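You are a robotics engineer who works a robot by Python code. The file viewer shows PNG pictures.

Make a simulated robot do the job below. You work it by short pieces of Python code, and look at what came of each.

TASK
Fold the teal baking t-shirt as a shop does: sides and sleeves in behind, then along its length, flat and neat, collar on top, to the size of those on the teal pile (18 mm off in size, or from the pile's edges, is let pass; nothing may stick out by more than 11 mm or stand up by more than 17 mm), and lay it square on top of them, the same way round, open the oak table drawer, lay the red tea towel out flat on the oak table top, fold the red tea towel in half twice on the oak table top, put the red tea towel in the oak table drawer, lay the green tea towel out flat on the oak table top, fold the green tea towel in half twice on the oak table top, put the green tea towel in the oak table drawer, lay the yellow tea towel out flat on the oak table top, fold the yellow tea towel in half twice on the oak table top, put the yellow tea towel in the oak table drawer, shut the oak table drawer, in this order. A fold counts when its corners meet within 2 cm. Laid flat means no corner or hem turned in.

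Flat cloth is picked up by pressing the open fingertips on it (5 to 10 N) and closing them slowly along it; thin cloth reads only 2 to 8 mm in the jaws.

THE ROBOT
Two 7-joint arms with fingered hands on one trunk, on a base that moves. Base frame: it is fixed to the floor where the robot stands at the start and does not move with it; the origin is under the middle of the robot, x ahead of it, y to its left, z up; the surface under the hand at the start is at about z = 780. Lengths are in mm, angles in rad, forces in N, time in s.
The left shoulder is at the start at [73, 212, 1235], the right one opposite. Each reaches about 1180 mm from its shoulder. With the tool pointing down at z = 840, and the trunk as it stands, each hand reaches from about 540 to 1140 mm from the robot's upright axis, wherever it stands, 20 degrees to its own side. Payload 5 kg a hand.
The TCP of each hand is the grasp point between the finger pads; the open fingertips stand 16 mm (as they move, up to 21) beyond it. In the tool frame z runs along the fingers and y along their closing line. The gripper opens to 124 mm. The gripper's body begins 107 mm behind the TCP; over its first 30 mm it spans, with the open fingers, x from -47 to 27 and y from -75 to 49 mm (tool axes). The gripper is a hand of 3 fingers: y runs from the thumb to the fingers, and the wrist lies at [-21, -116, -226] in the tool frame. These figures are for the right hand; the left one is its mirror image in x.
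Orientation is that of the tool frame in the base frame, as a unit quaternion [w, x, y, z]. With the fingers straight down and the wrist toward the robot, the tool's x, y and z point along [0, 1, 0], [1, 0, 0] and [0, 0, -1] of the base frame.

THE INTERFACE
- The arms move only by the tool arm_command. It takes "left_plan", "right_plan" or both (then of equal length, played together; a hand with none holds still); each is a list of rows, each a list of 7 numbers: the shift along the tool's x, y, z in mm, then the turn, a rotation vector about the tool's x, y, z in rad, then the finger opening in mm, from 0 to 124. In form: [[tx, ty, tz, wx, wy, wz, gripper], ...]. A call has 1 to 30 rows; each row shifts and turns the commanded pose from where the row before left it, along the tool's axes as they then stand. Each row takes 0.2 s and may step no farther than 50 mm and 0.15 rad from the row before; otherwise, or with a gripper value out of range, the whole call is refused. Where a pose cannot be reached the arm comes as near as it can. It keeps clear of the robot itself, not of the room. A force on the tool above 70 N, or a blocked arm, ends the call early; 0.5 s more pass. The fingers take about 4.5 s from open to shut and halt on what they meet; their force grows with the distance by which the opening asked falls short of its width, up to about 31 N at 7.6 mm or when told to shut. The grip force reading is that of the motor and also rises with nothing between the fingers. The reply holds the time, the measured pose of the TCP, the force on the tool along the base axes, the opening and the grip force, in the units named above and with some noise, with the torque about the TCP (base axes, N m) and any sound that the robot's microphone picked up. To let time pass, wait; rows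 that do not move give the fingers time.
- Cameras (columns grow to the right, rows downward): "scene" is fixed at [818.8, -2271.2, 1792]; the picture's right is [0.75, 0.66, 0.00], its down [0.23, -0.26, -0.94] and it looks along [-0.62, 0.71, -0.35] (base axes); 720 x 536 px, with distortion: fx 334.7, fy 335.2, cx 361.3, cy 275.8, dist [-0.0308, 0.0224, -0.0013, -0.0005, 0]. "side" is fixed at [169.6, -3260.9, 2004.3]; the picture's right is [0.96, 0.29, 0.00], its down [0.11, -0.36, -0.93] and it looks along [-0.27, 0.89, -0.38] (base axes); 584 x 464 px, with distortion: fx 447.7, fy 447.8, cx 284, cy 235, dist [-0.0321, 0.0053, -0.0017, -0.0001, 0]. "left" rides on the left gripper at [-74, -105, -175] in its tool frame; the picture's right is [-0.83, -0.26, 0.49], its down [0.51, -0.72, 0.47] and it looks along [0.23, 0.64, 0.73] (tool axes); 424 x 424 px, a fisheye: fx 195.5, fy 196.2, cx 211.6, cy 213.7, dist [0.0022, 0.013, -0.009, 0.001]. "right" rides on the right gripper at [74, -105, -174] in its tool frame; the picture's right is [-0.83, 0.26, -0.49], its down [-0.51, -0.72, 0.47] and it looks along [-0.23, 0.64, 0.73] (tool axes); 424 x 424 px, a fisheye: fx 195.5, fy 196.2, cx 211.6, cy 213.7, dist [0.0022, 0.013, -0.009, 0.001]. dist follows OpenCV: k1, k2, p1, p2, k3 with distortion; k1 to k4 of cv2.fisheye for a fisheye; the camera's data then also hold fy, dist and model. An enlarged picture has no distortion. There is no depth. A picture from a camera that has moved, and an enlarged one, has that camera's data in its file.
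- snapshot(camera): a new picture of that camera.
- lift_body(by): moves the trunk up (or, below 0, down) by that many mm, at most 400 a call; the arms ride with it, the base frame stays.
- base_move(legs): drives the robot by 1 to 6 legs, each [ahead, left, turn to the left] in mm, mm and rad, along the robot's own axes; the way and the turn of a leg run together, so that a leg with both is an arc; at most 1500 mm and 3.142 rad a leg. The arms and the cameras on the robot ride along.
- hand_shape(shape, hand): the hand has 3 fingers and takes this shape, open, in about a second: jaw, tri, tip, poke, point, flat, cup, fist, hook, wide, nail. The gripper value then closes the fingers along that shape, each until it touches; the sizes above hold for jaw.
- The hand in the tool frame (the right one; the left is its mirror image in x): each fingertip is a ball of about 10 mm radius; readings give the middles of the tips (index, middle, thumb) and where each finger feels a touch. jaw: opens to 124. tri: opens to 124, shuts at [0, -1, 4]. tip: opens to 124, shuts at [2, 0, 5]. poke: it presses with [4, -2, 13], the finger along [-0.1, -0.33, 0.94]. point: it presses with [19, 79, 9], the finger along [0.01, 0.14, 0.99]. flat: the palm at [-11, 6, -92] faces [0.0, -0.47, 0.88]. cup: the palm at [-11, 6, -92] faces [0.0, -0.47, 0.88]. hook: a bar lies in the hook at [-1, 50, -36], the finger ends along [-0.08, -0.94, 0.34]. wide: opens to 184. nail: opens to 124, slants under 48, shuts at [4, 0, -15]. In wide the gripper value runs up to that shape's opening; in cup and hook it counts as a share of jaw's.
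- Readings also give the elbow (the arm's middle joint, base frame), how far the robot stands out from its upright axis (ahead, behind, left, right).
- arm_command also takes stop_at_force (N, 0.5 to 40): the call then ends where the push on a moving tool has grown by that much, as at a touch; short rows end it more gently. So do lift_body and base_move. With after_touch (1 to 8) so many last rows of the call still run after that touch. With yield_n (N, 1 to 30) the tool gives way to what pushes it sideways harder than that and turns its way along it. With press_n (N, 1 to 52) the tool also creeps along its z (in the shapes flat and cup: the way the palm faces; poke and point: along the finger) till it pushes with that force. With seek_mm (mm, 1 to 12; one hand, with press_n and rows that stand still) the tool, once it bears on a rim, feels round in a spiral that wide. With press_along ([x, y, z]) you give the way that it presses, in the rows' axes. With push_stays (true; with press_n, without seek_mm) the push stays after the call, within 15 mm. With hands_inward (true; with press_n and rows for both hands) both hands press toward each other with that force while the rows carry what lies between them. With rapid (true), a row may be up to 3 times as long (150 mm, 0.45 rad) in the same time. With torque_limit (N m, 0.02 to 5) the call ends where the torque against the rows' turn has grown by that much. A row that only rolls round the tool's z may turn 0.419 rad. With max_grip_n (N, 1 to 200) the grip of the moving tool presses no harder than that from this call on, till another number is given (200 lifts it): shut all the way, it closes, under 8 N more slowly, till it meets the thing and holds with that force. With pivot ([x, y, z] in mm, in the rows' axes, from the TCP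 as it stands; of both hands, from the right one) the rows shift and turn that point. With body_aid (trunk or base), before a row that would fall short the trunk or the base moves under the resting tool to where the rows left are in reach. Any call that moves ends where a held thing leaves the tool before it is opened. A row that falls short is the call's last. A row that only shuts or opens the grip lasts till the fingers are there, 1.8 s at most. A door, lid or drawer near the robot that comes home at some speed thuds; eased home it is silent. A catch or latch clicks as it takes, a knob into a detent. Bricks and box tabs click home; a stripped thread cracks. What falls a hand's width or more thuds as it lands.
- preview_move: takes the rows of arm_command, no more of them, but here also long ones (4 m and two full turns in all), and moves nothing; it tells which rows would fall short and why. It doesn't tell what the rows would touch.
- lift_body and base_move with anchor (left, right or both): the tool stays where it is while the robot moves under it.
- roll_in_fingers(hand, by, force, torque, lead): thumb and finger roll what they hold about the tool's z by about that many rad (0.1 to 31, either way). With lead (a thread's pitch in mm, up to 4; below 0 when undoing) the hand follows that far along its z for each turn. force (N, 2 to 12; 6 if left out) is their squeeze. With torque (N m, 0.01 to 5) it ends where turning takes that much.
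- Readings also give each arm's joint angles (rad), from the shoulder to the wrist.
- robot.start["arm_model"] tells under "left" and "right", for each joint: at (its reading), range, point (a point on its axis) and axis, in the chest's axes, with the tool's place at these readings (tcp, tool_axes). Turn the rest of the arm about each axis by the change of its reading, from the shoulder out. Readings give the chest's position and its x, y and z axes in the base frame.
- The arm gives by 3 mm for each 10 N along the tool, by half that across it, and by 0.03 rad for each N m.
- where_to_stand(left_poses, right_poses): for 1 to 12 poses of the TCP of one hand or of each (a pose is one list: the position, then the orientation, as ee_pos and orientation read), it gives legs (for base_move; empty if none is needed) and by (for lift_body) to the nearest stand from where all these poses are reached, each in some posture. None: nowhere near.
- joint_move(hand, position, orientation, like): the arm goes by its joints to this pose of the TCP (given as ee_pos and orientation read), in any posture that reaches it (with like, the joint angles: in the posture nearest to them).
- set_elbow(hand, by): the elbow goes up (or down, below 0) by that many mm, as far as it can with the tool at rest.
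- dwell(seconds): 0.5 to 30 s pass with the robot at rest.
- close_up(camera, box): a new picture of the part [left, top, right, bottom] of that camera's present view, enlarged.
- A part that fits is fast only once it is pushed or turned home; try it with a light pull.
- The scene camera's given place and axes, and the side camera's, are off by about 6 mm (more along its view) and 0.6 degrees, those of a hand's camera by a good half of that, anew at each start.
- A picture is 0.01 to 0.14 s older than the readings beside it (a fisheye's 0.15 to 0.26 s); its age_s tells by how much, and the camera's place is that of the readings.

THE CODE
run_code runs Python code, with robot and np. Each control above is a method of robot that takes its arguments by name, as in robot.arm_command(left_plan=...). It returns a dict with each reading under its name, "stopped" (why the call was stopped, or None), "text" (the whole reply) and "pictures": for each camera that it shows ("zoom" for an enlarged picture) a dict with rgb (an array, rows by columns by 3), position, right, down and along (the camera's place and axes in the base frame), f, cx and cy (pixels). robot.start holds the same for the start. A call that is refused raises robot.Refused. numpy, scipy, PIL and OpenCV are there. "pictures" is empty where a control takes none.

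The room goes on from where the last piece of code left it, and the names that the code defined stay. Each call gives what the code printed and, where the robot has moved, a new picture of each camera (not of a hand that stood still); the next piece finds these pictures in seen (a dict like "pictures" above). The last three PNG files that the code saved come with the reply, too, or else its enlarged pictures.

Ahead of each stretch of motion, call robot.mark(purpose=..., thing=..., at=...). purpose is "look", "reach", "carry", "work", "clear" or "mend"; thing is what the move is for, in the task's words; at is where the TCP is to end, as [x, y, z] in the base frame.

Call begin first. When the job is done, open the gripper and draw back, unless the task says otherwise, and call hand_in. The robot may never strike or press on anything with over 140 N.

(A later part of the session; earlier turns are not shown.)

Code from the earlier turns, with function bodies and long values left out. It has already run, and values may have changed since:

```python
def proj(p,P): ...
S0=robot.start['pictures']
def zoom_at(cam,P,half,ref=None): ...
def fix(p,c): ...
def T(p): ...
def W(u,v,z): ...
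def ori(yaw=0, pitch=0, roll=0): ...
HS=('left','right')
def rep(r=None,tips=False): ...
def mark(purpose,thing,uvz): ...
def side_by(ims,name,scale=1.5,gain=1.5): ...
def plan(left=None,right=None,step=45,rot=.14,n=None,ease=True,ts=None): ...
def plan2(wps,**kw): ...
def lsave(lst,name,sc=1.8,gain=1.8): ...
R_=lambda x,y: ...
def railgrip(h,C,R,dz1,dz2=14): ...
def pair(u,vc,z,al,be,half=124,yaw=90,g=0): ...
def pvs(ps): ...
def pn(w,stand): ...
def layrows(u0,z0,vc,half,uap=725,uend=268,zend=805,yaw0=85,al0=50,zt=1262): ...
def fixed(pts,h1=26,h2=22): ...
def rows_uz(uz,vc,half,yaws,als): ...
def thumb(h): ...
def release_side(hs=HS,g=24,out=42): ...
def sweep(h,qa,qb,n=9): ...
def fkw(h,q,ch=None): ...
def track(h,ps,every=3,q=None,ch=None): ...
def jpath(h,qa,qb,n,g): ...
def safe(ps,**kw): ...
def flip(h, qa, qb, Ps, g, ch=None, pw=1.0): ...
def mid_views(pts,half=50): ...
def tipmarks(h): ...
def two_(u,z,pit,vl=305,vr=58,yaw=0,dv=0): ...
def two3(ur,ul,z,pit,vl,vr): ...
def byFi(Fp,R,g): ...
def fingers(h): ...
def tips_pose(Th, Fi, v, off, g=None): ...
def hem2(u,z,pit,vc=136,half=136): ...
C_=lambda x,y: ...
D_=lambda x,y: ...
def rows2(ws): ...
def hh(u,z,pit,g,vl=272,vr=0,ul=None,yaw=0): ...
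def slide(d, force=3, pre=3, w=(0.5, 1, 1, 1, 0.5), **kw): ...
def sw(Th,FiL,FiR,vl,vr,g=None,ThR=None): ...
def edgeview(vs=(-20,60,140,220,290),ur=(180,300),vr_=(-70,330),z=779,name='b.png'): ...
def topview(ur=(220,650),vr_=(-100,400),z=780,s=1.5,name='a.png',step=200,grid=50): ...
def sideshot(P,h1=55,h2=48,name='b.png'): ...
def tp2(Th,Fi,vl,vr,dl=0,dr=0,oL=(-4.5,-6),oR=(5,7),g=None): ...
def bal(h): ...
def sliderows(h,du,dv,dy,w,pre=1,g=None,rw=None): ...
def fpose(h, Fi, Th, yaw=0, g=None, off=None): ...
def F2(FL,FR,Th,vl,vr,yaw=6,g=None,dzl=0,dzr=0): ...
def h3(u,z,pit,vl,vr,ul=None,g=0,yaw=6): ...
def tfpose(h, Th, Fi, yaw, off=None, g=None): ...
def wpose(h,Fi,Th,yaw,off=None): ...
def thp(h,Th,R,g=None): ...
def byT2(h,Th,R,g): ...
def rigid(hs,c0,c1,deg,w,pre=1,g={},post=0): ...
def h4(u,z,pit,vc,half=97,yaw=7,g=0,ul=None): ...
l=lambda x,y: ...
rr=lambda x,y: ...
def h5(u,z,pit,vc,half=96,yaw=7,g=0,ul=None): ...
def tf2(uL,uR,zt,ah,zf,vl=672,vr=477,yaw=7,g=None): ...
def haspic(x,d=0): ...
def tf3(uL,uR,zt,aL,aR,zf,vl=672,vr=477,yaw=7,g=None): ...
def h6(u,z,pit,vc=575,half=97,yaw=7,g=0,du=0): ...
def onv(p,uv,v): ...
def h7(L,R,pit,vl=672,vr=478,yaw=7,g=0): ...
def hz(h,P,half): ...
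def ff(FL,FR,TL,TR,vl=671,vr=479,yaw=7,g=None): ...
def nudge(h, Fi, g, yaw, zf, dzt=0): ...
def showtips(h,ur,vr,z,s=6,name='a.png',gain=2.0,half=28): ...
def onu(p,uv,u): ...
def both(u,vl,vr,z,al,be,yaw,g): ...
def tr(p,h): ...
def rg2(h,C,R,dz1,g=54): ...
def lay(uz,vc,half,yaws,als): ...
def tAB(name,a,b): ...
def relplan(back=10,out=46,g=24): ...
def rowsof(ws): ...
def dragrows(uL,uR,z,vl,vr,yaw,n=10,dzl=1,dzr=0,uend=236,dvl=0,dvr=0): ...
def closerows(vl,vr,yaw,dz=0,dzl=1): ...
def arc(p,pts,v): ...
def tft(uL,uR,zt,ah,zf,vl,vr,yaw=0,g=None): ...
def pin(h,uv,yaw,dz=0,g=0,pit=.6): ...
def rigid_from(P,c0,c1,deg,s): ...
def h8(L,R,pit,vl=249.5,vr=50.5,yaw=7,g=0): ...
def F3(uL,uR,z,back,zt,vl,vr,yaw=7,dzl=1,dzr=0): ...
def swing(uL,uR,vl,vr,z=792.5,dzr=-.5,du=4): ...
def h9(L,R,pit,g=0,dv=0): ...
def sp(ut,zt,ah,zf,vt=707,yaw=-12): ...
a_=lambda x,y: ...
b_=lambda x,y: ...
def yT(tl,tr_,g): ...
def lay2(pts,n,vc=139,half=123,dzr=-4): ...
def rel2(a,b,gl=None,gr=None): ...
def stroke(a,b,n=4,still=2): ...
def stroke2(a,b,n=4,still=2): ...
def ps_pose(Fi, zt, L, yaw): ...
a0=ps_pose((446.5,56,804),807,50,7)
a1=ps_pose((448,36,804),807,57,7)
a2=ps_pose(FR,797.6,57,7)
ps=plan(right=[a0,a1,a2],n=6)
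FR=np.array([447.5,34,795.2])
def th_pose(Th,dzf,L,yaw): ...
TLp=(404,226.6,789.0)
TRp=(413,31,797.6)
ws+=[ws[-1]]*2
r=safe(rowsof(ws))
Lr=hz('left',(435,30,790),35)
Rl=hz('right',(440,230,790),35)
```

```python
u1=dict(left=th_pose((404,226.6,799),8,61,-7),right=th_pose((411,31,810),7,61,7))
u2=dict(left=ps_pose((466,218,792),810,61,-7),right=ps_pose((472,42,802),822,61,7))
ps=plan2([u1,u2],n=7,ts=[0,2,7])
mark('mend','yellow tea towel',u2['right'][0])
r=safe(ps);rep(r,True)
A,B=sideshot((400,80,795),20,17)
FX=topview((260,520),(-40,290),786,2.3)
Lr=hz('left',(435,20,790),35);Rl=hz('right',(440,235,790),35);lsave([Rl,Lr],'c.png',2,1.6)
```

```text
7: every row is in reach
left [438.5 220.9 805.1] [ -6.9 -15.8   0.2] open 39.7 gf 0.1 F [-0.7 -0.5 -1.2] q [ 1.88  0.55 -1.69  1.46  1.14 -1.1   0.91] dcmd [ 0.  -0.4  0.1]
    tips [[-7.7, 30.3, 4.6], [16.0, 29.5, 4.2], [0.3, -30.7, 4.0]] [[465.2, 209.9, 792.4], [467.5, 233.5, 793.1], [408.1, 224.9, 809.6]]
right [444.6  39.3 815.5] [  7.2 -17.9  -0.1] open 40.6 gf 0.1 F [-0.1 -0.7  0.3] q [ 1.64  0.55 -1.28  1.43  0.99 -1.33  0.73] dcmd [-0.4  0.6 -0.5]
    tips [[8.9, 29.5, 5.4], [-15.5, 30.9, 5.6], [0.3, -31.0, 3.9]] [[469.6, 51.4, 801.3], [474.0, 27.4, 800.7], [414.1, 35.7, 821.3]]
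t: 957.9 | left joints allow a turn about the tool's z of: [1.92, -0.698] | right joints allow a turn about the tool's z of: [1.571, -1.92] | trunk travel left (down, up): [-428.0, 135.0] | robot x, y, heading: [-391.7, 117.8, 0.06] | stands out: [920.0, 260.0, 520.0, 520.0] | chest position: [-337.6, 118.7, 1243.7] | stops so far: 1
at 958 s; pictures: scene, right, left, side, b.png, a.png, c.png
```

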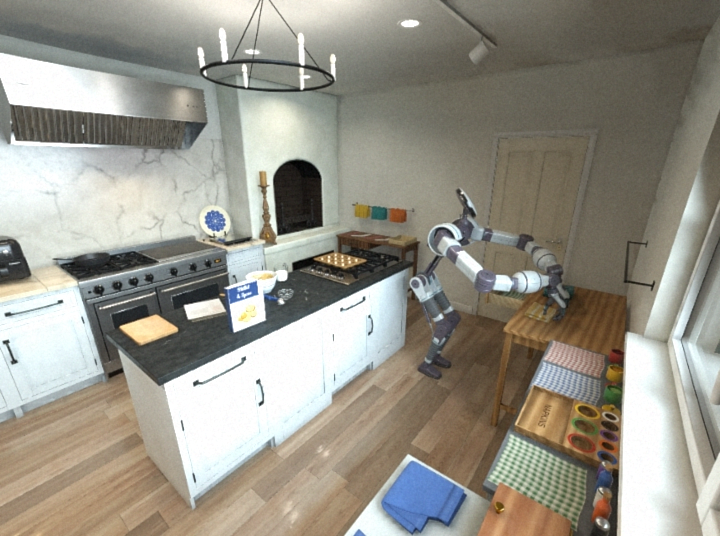

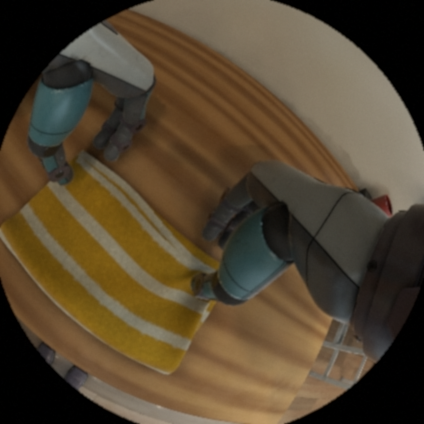

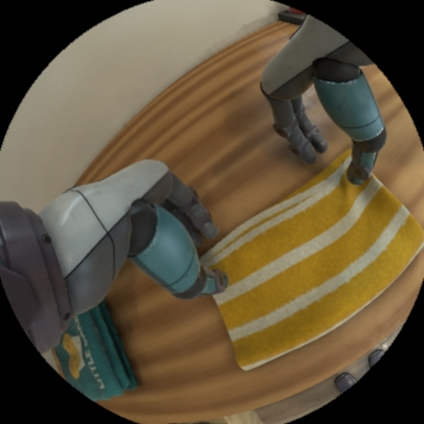

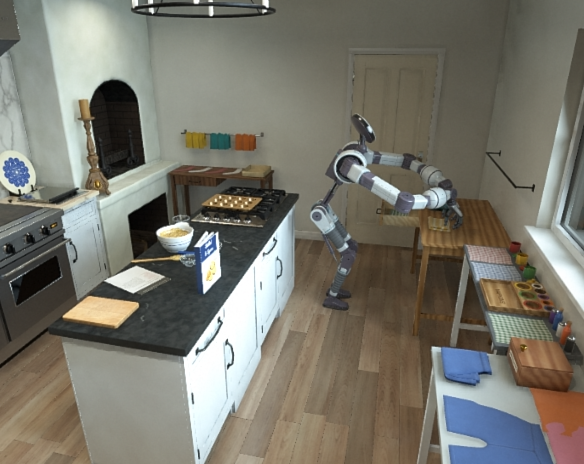

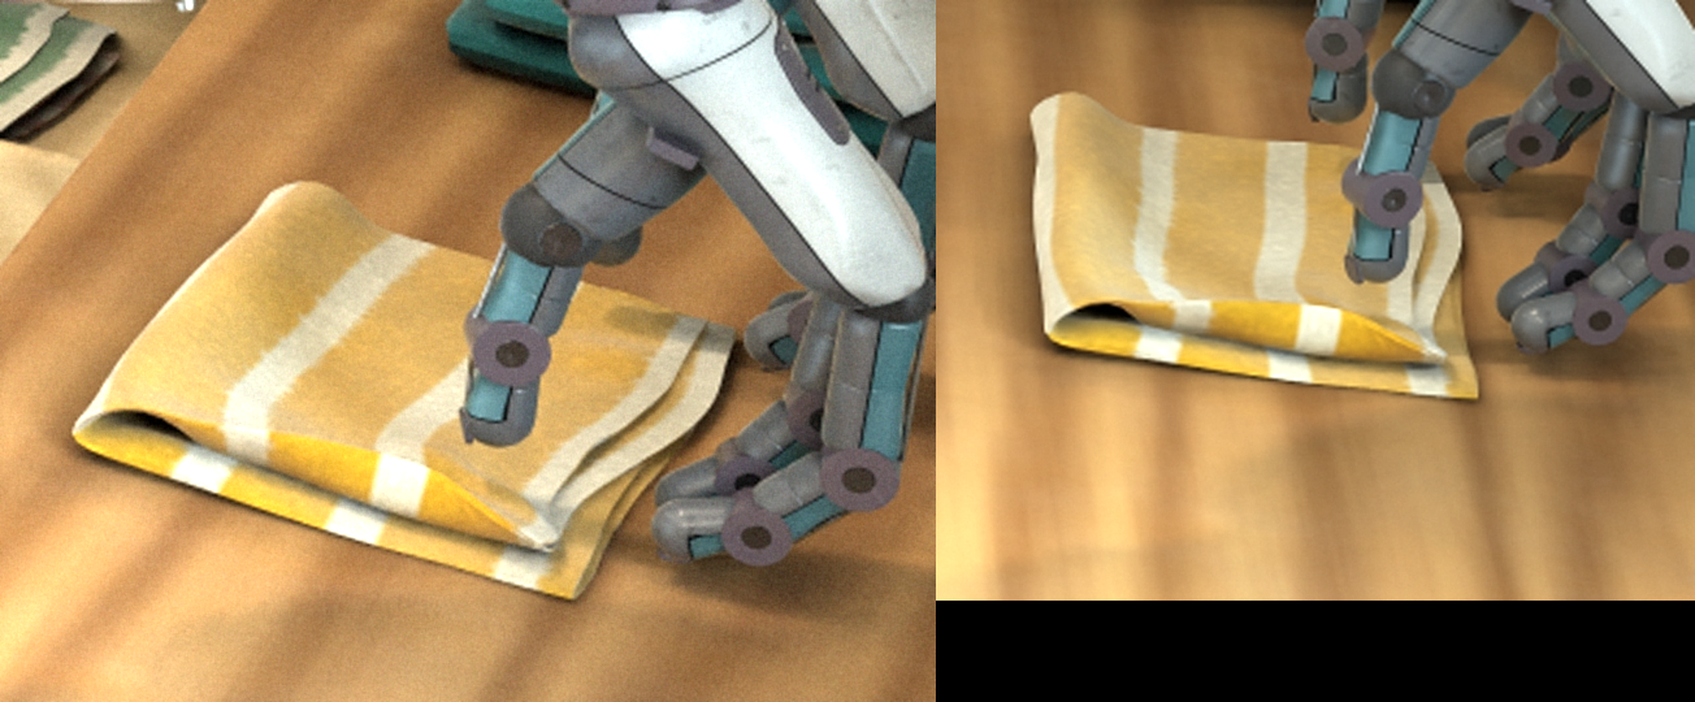

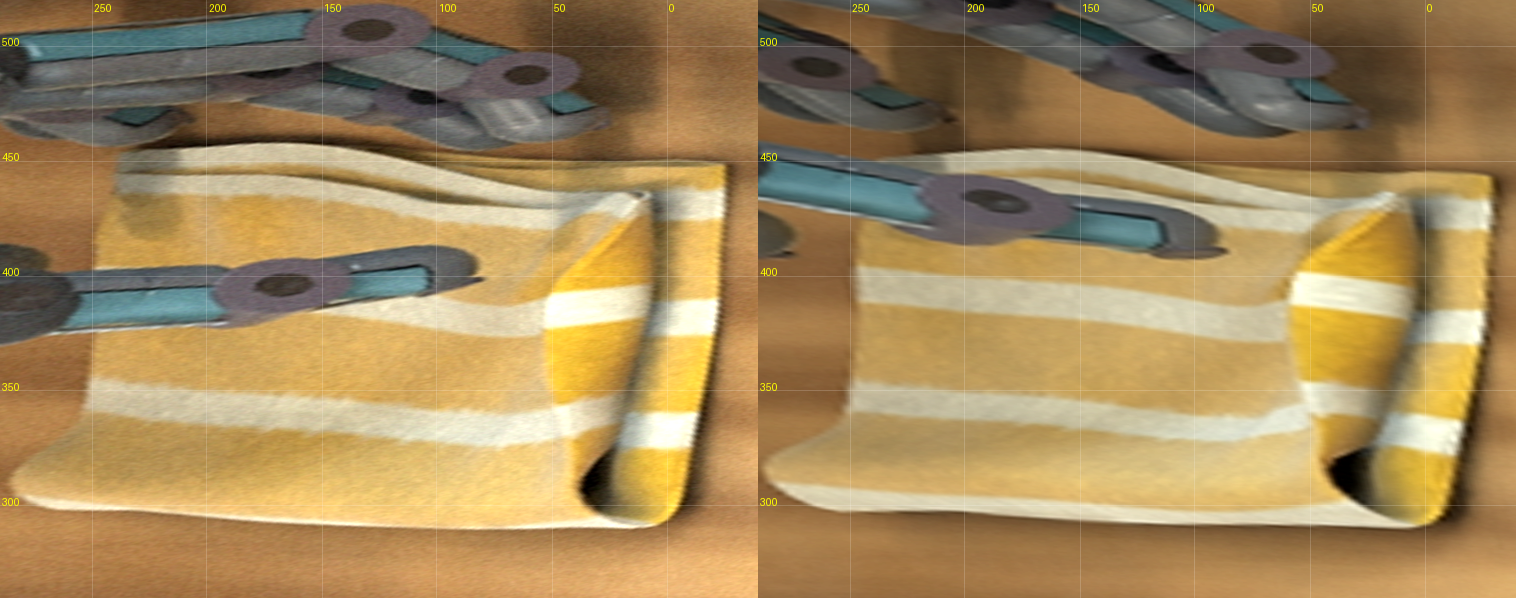

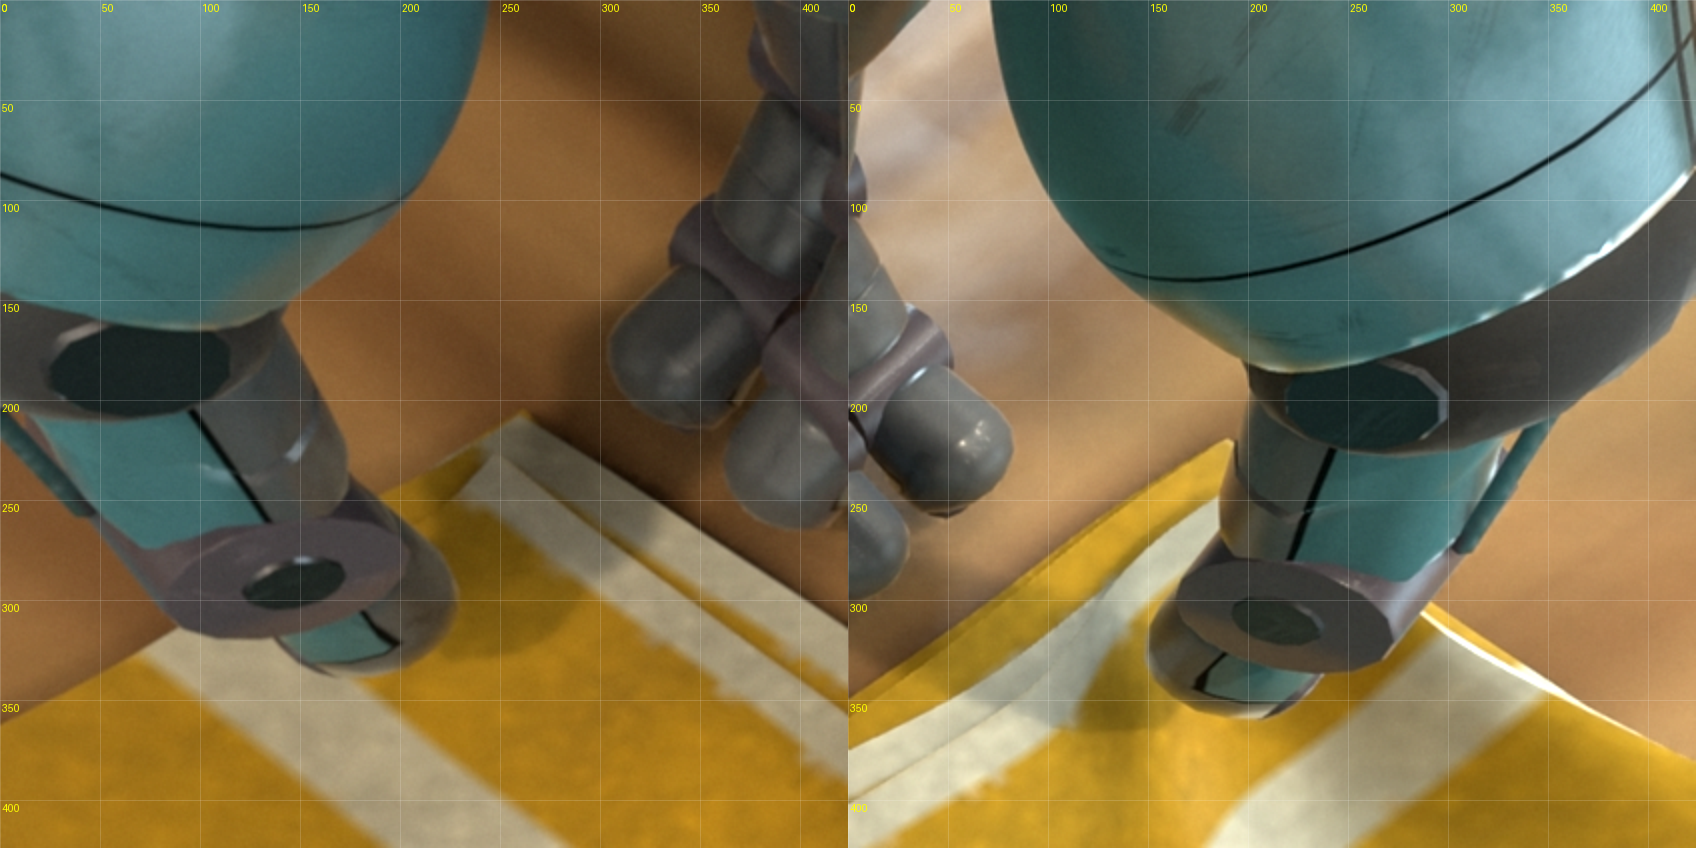

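```python
for n,a,b in [('topR',(556,548),(1447,358)),('lowR',(574,599),(1478,399)),('noseR',(74,432),(1047,335))]: tAB(n,a,b)
A2=fix(zoom_at('scene',W(425,10,785),7,S0['scene']),'scene');B2=fix(zoom_at('side',W(425,10,785),6,S0['side']),'side')
side_by([A2,B2],'b.png',1.2,1.5)
Rr=hz('right',(425,30,785),40);Lr=hz('left',(425,20,785),30);lsave([Rr,Lr],'a.png',2,1.7)
```

```text
topR [437.4  15.4 784.8] [0.1, 0.1]
lowR [447.5  -5.1 777.4] [0.2, 0.2]
noseR [292.    8.7 784.4] [0.7, 0.7]
at 958 s; pictures: b.png, a.png
```

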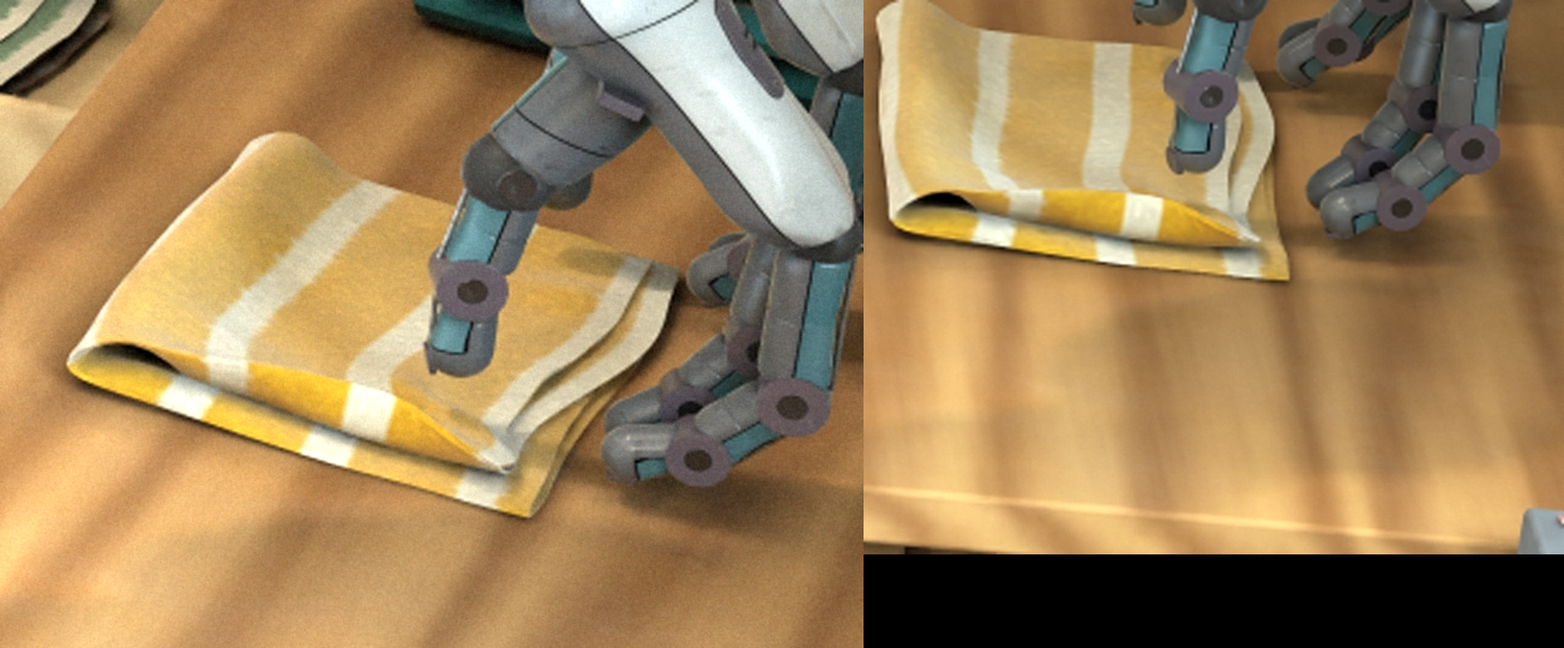

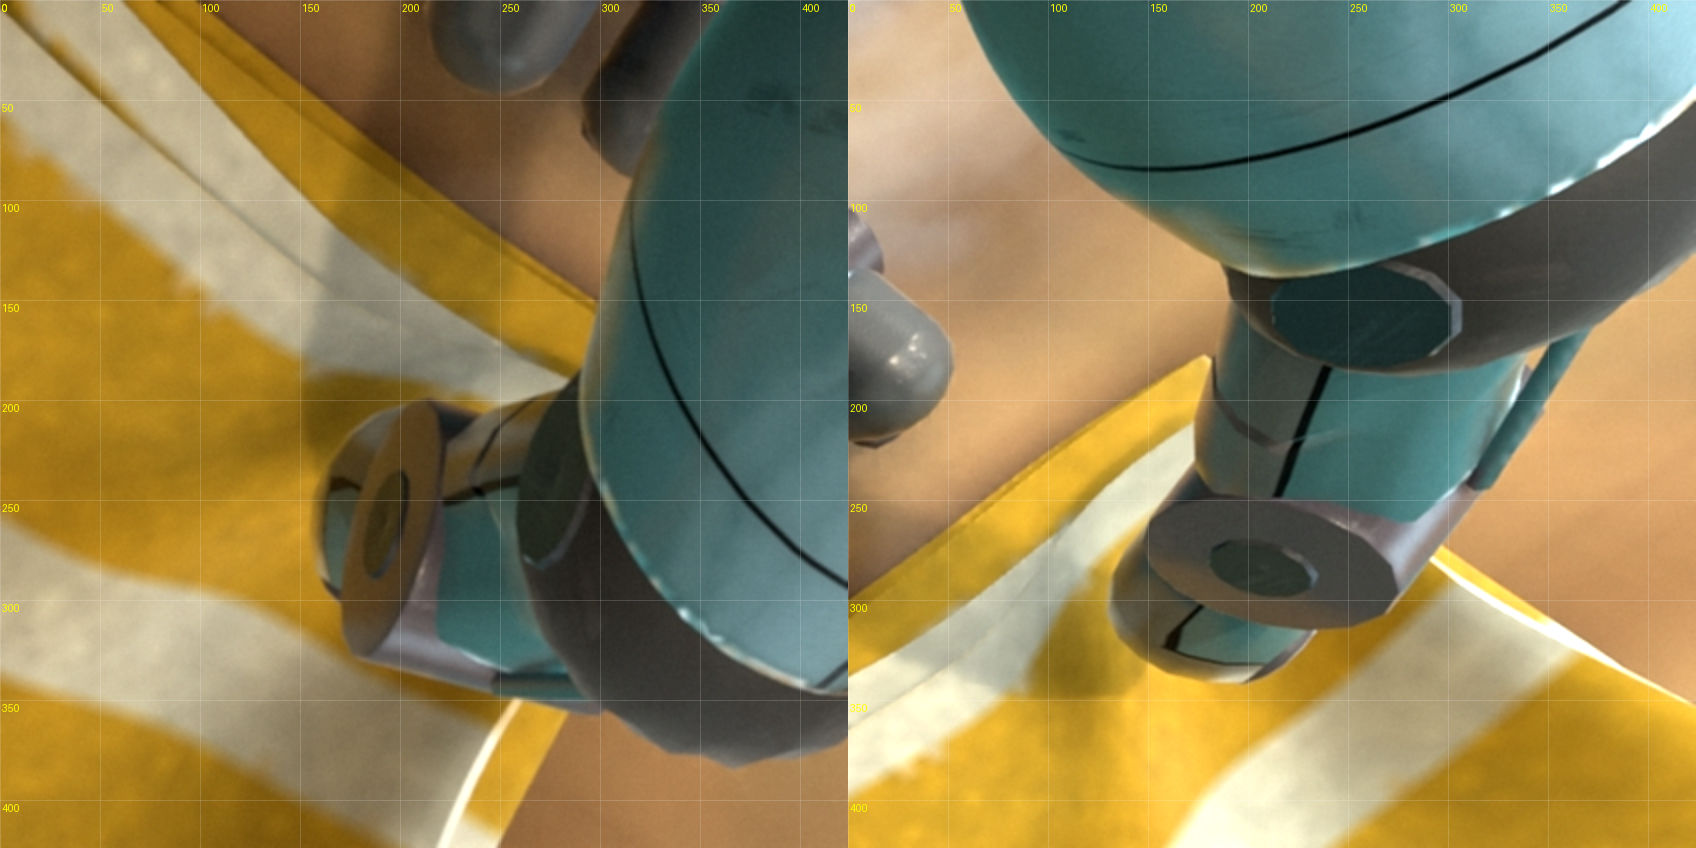

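```python
TLp=np.array([420,224,788.3]);TRp=np.array([425,30,799.])
w1=dict(left=th_pose(TLp+[-2,0,9],-3,61,-7),right=th_pose(TRp+[-3,6,14],-3,61,7))
w2=dict(left=th_pose(TLp,3,61,-7),right=th_pose(TRp+[0,1,4],3,61,7))
ps=plan2([w1,w2],n=6)
more=rowsof([dict(left=th_pose(TLp,3,61,-7),right=th_pose(TRp+d,3,61,7)) for d in ([0,-1,1.5],[.5,-4,0],[1,-8,0],[2,-12,0],[3,-16,0],[3,-16,0],[3,-16,0])])
ps={h:ps[h]+more[h] for h in HS}
mark('mend','yellow tea towel',T(ps['right'][-1][0]))
r=safe(ps);rep(r,True)
A,B=sideshot((400,80,795),20,17)
FX=topview((260,520),(-40,290),786,2.3)
Lr=hz('left',(435,20,790),35);Rl=hz('right',(440,235,790),35);lsave([Rl,Lr],'c.png',2,1.6)
```

```text
13: every row is in reach
left [449.9 220.1 795.2] [-7.2  4.1  0.1] open 39.8 gf 0.1 F [-0.6 -0.7  1.2] q [ 1.81  0.64 -1.7   1.65  0.65 -0.96  1.23] dcmd [-0.2 -0.2  1.1]
    tips [[-7.7, 30.3, 4.6], [16.0, 29.5, 4.2], [0.3, -30.7, 4.0]] [[479.3, 208.6, 792.8], [481.4, 232.2, 793.2], [419.9, 224.2, 789.0]]
right [457.5  17.5 804.7] [7.2 3.6 0.2] open 43.0 gf 0.0 F [-0.5  0.6  1.8] q [ 1.53  0.68 -1.28  1.65  0.62 -1.07  0.94] dcmd [-0.7 -0.2 -0.1]
    tips [[8.9, 29.5, 5.4], [-15.5, 30.9, 5.6], [1.3, -30.7, 4.0]] [[485.9, 30.1, 801.2], [490.4, 6.0, 801.0], [427.2, 15.0, 798.8]]
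t: 960.7 | left_mean force: [-0.52, -0.69, 0.86] | right_mean force: [-0.51, 0.74, 2.15] | left joints allow a turn about the tool's z of: [0.698, -2.269] | right joints allow a turn about the tool's z of: [2.443, -3.316] | trunk travel left (down, up): [-428.0, 135.0] | robot x, y, heading: [-391.6, 117.8, 0.06] | stands out: [920.0, 260.0, 550.0, 580.0] | chest position: [-337.7, 118.5, 1242.6] | stops so far: 1
at 961 s; pictures: scene, right, left, side, b.png, a.png, c.png
```

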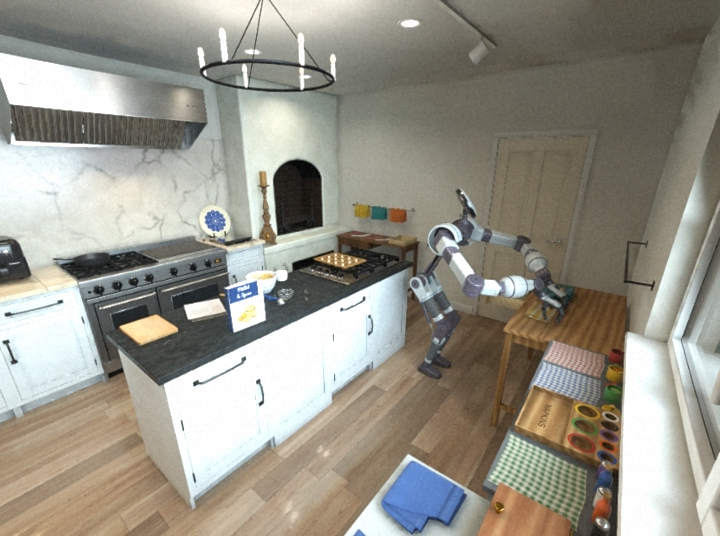

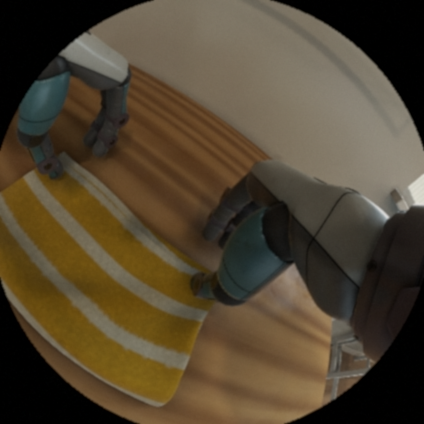

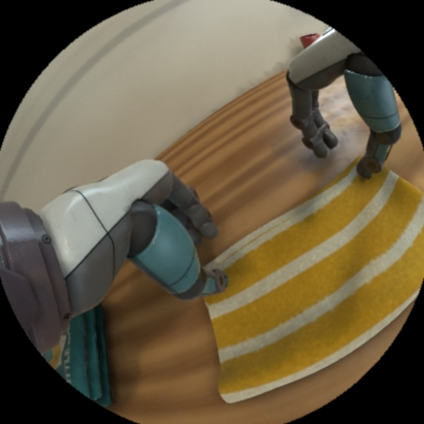

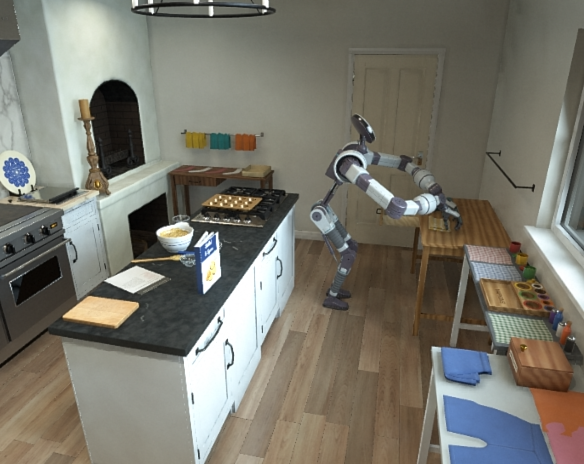

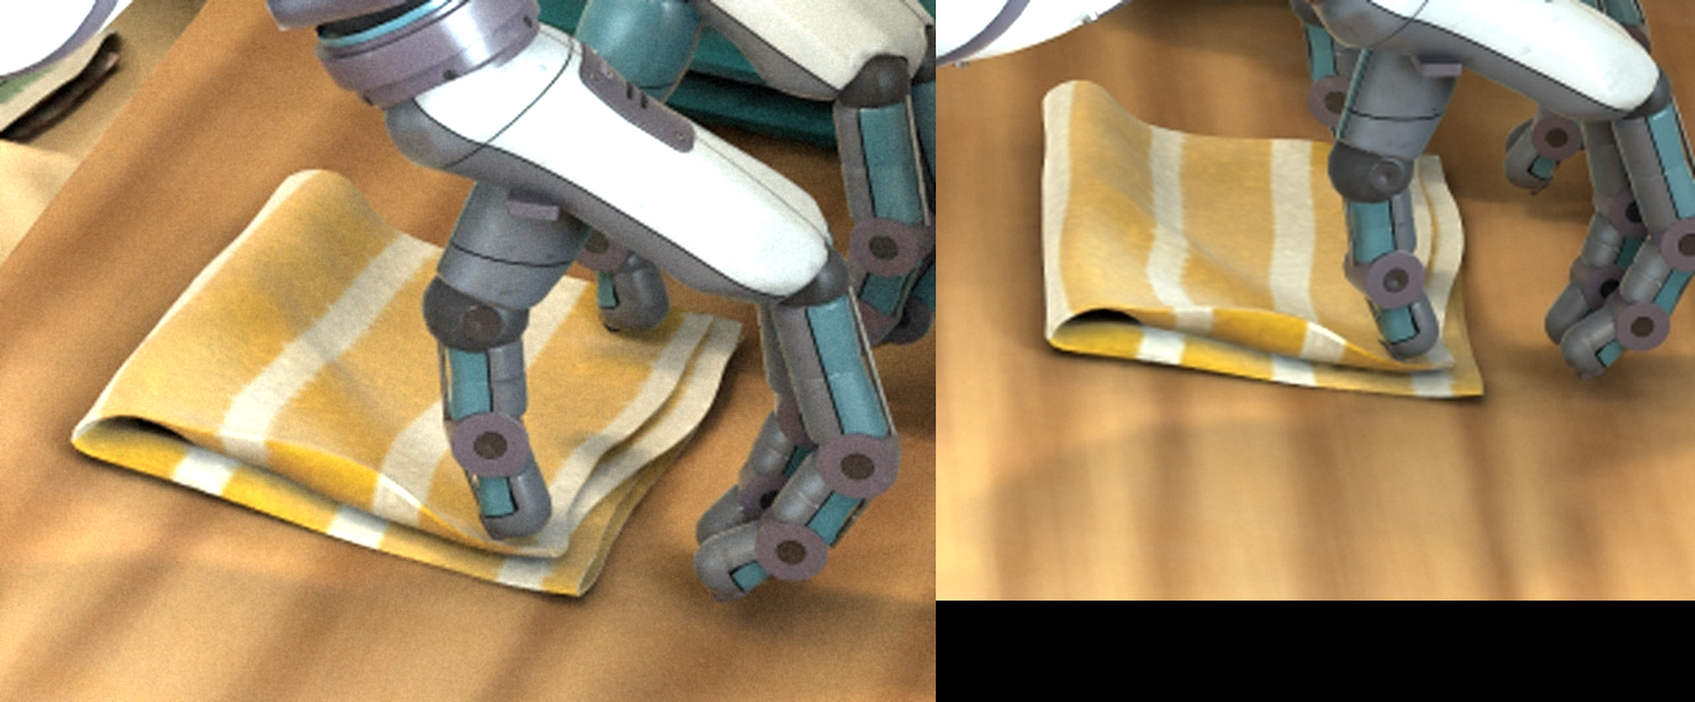

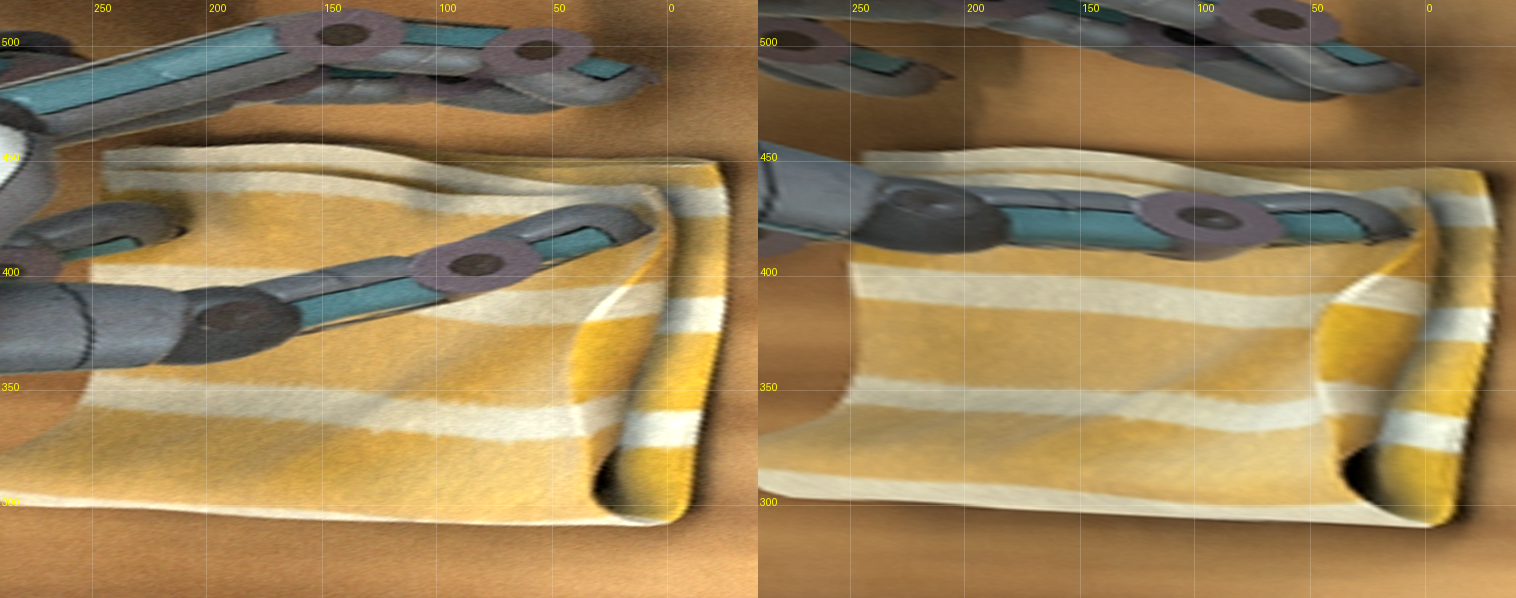

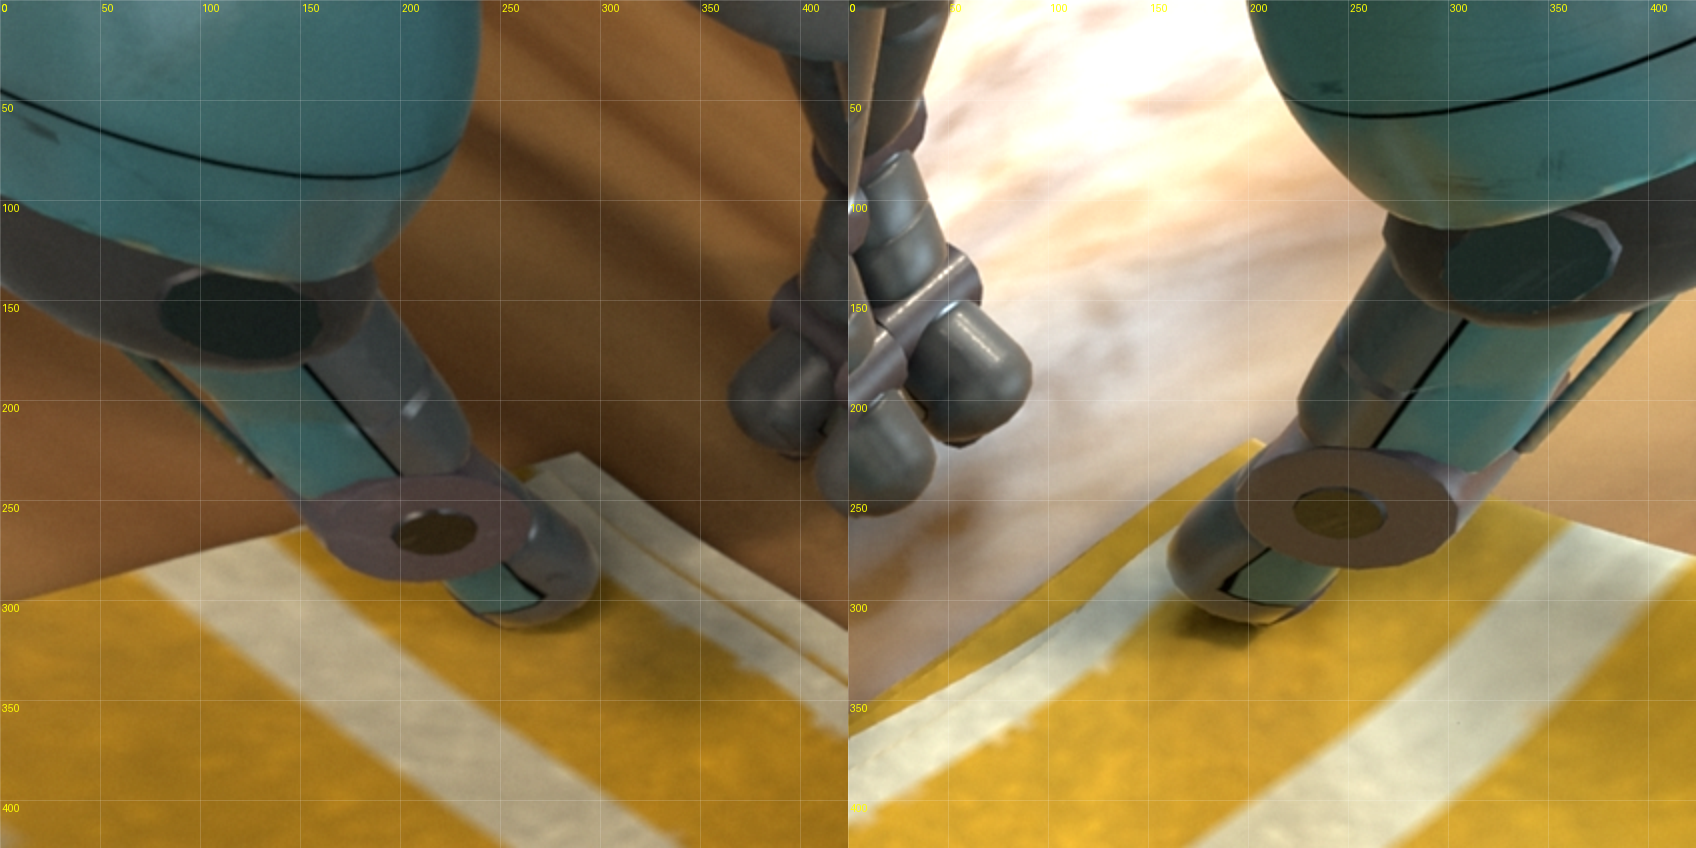

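```python
for n,a,b in [('topR',(563,557),(1452,366)),('lowR',(580,596),(1483,395))]: tAB(n,a,b)
def zc(cam,P,half):
    return fix(zoom_at(cam,W(*P),half,S0[cam]),cam)
A2=zc('scene',(425,10,785),7);B2=zc('side',(425,10,785),6)
from PIL import Image
def cropbig(p,P,half,k):
    x,y=proj(p,W(*P)) if True else None
    im=Image.fromarray(p['rgb']).crop((int(x-half),int(y-half),int(x+half),int(y+half))).resize((int(2*half*k),)*2,Image.LANCZOS);return im,(int(x-half),int(y-half))
i1,o1=cropbig(A2,(435,10,785),75,5);i2,o2=cropbig(B2,(435,10,785),62,6)
I=Image.new('RGB',(1500,750));I.paste(i1,(0,0));I.paste(i2,(752,0));I.save('b.png');print(o1,o2)
```

```text
topR [439.8  17.  781.4] [0.1, 0.1]
lowR [449.   -5.6 779.3] [0.1, 0.1]
(344, 319) (264, 143)
at 961 s; pictures: b.png
```

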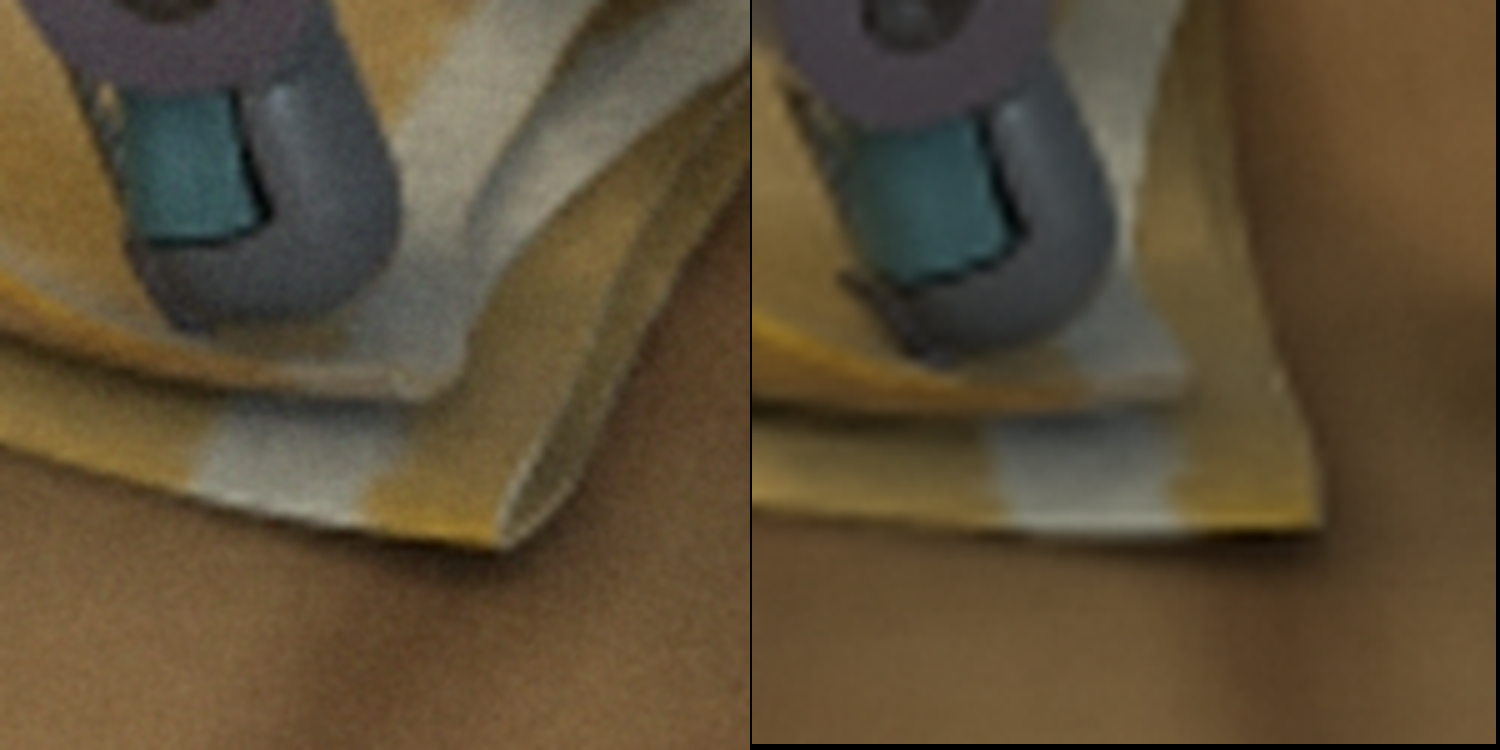

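```python
u1=dict(left=th_pose((419,224,798),-2,61,-7),right=th_pose((426,20,810),-2,61,7))
u2=dict(left=ps_pose((468,216,787),806,61,-7),right=ps_pose((474,44,798),818,61,7))
u3=dict(left=ps_pose((463,216,783),804,61,-7),right=ps_pose((469,46,794.3),817,61,7))
ps=plan2([u1,u2,u3],n=8,ts=[0,2,6.5,8])
more=rowsof([dict(left=ps_pose((463-d,216,783),804,61,-7),right=ps_pose((469-d,46,794.3),817,61,7)) for d in (6,13,20,27,32,32)])
ps={h:ps[h]+more[h] for h in HS}
mark('carry','yellow tea towel',(345,43,808))
r=safe(ps);rep(r,True)
A,B=sideshot((370,80,795),20,17)
FX=topview((220,480),(-40,290),786,2.3)
Lr=hz('left',(420,30,790),35);Rl=hz('right',(420,225,790),35);lsave([Rl,Lr],'c.png',2,1.6)
```

```text
14: every row is in reach
left [404.2 219.  798.1] [ -7.  -18.5   0.1] open 39.5 gf 0.1 F [-0.  -0.5 -0.7] q [ 1.89  0.57 -1.72  1.53  1.17 -1.13  0.95] dcmd [ 0.  -0.3  0.7]
    tips [[-7.7, 30.3, 4.6], [16.0, 29.5, 4.2], [0.3, -30.7, 4.0]] [[430.3, 208.1, 784.1], [432.6, 231.7, 784.8], [374.1, 223.1, 804.0]]
right [410.7  42.7 809.3] [  7.2 -20.5   0. ] open 42.2 gf 0.1 F [ 0.3 -0.7  0. ] q [ 1.64  0.57 -1.31  1.5   1.02 -1.37  0.78] dcmd [ 0.1 -0.1 -0.2]
    tips [[9.7, 30.4, 4.3], [-15.5, 30.9, 5.6], [-1.1, -30.7, 2.3]] [[436.2, 55.7, 794.6], [439.4, 30.7, 793.2], [381.5, 37.9, 817.9]]
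t: 963.7 | left joints allow a turn about the tool's z of: [2.269, -0.698] | right joints allow a turn about the tool's z of: [0.873, -2.094] | trunk travel left (down, up): [-428.0, 135.0] | robot x, y, heading: [-391.6, 117.8, 0.06] | stands out: [880.0, 260.0, 520.0, 530.0] | chest position: [-337.5, 118.4, 1242.7] | stops so far: 1
at 964 s; pictures: scene, right, left, side, b.png, a.png, c.png
```

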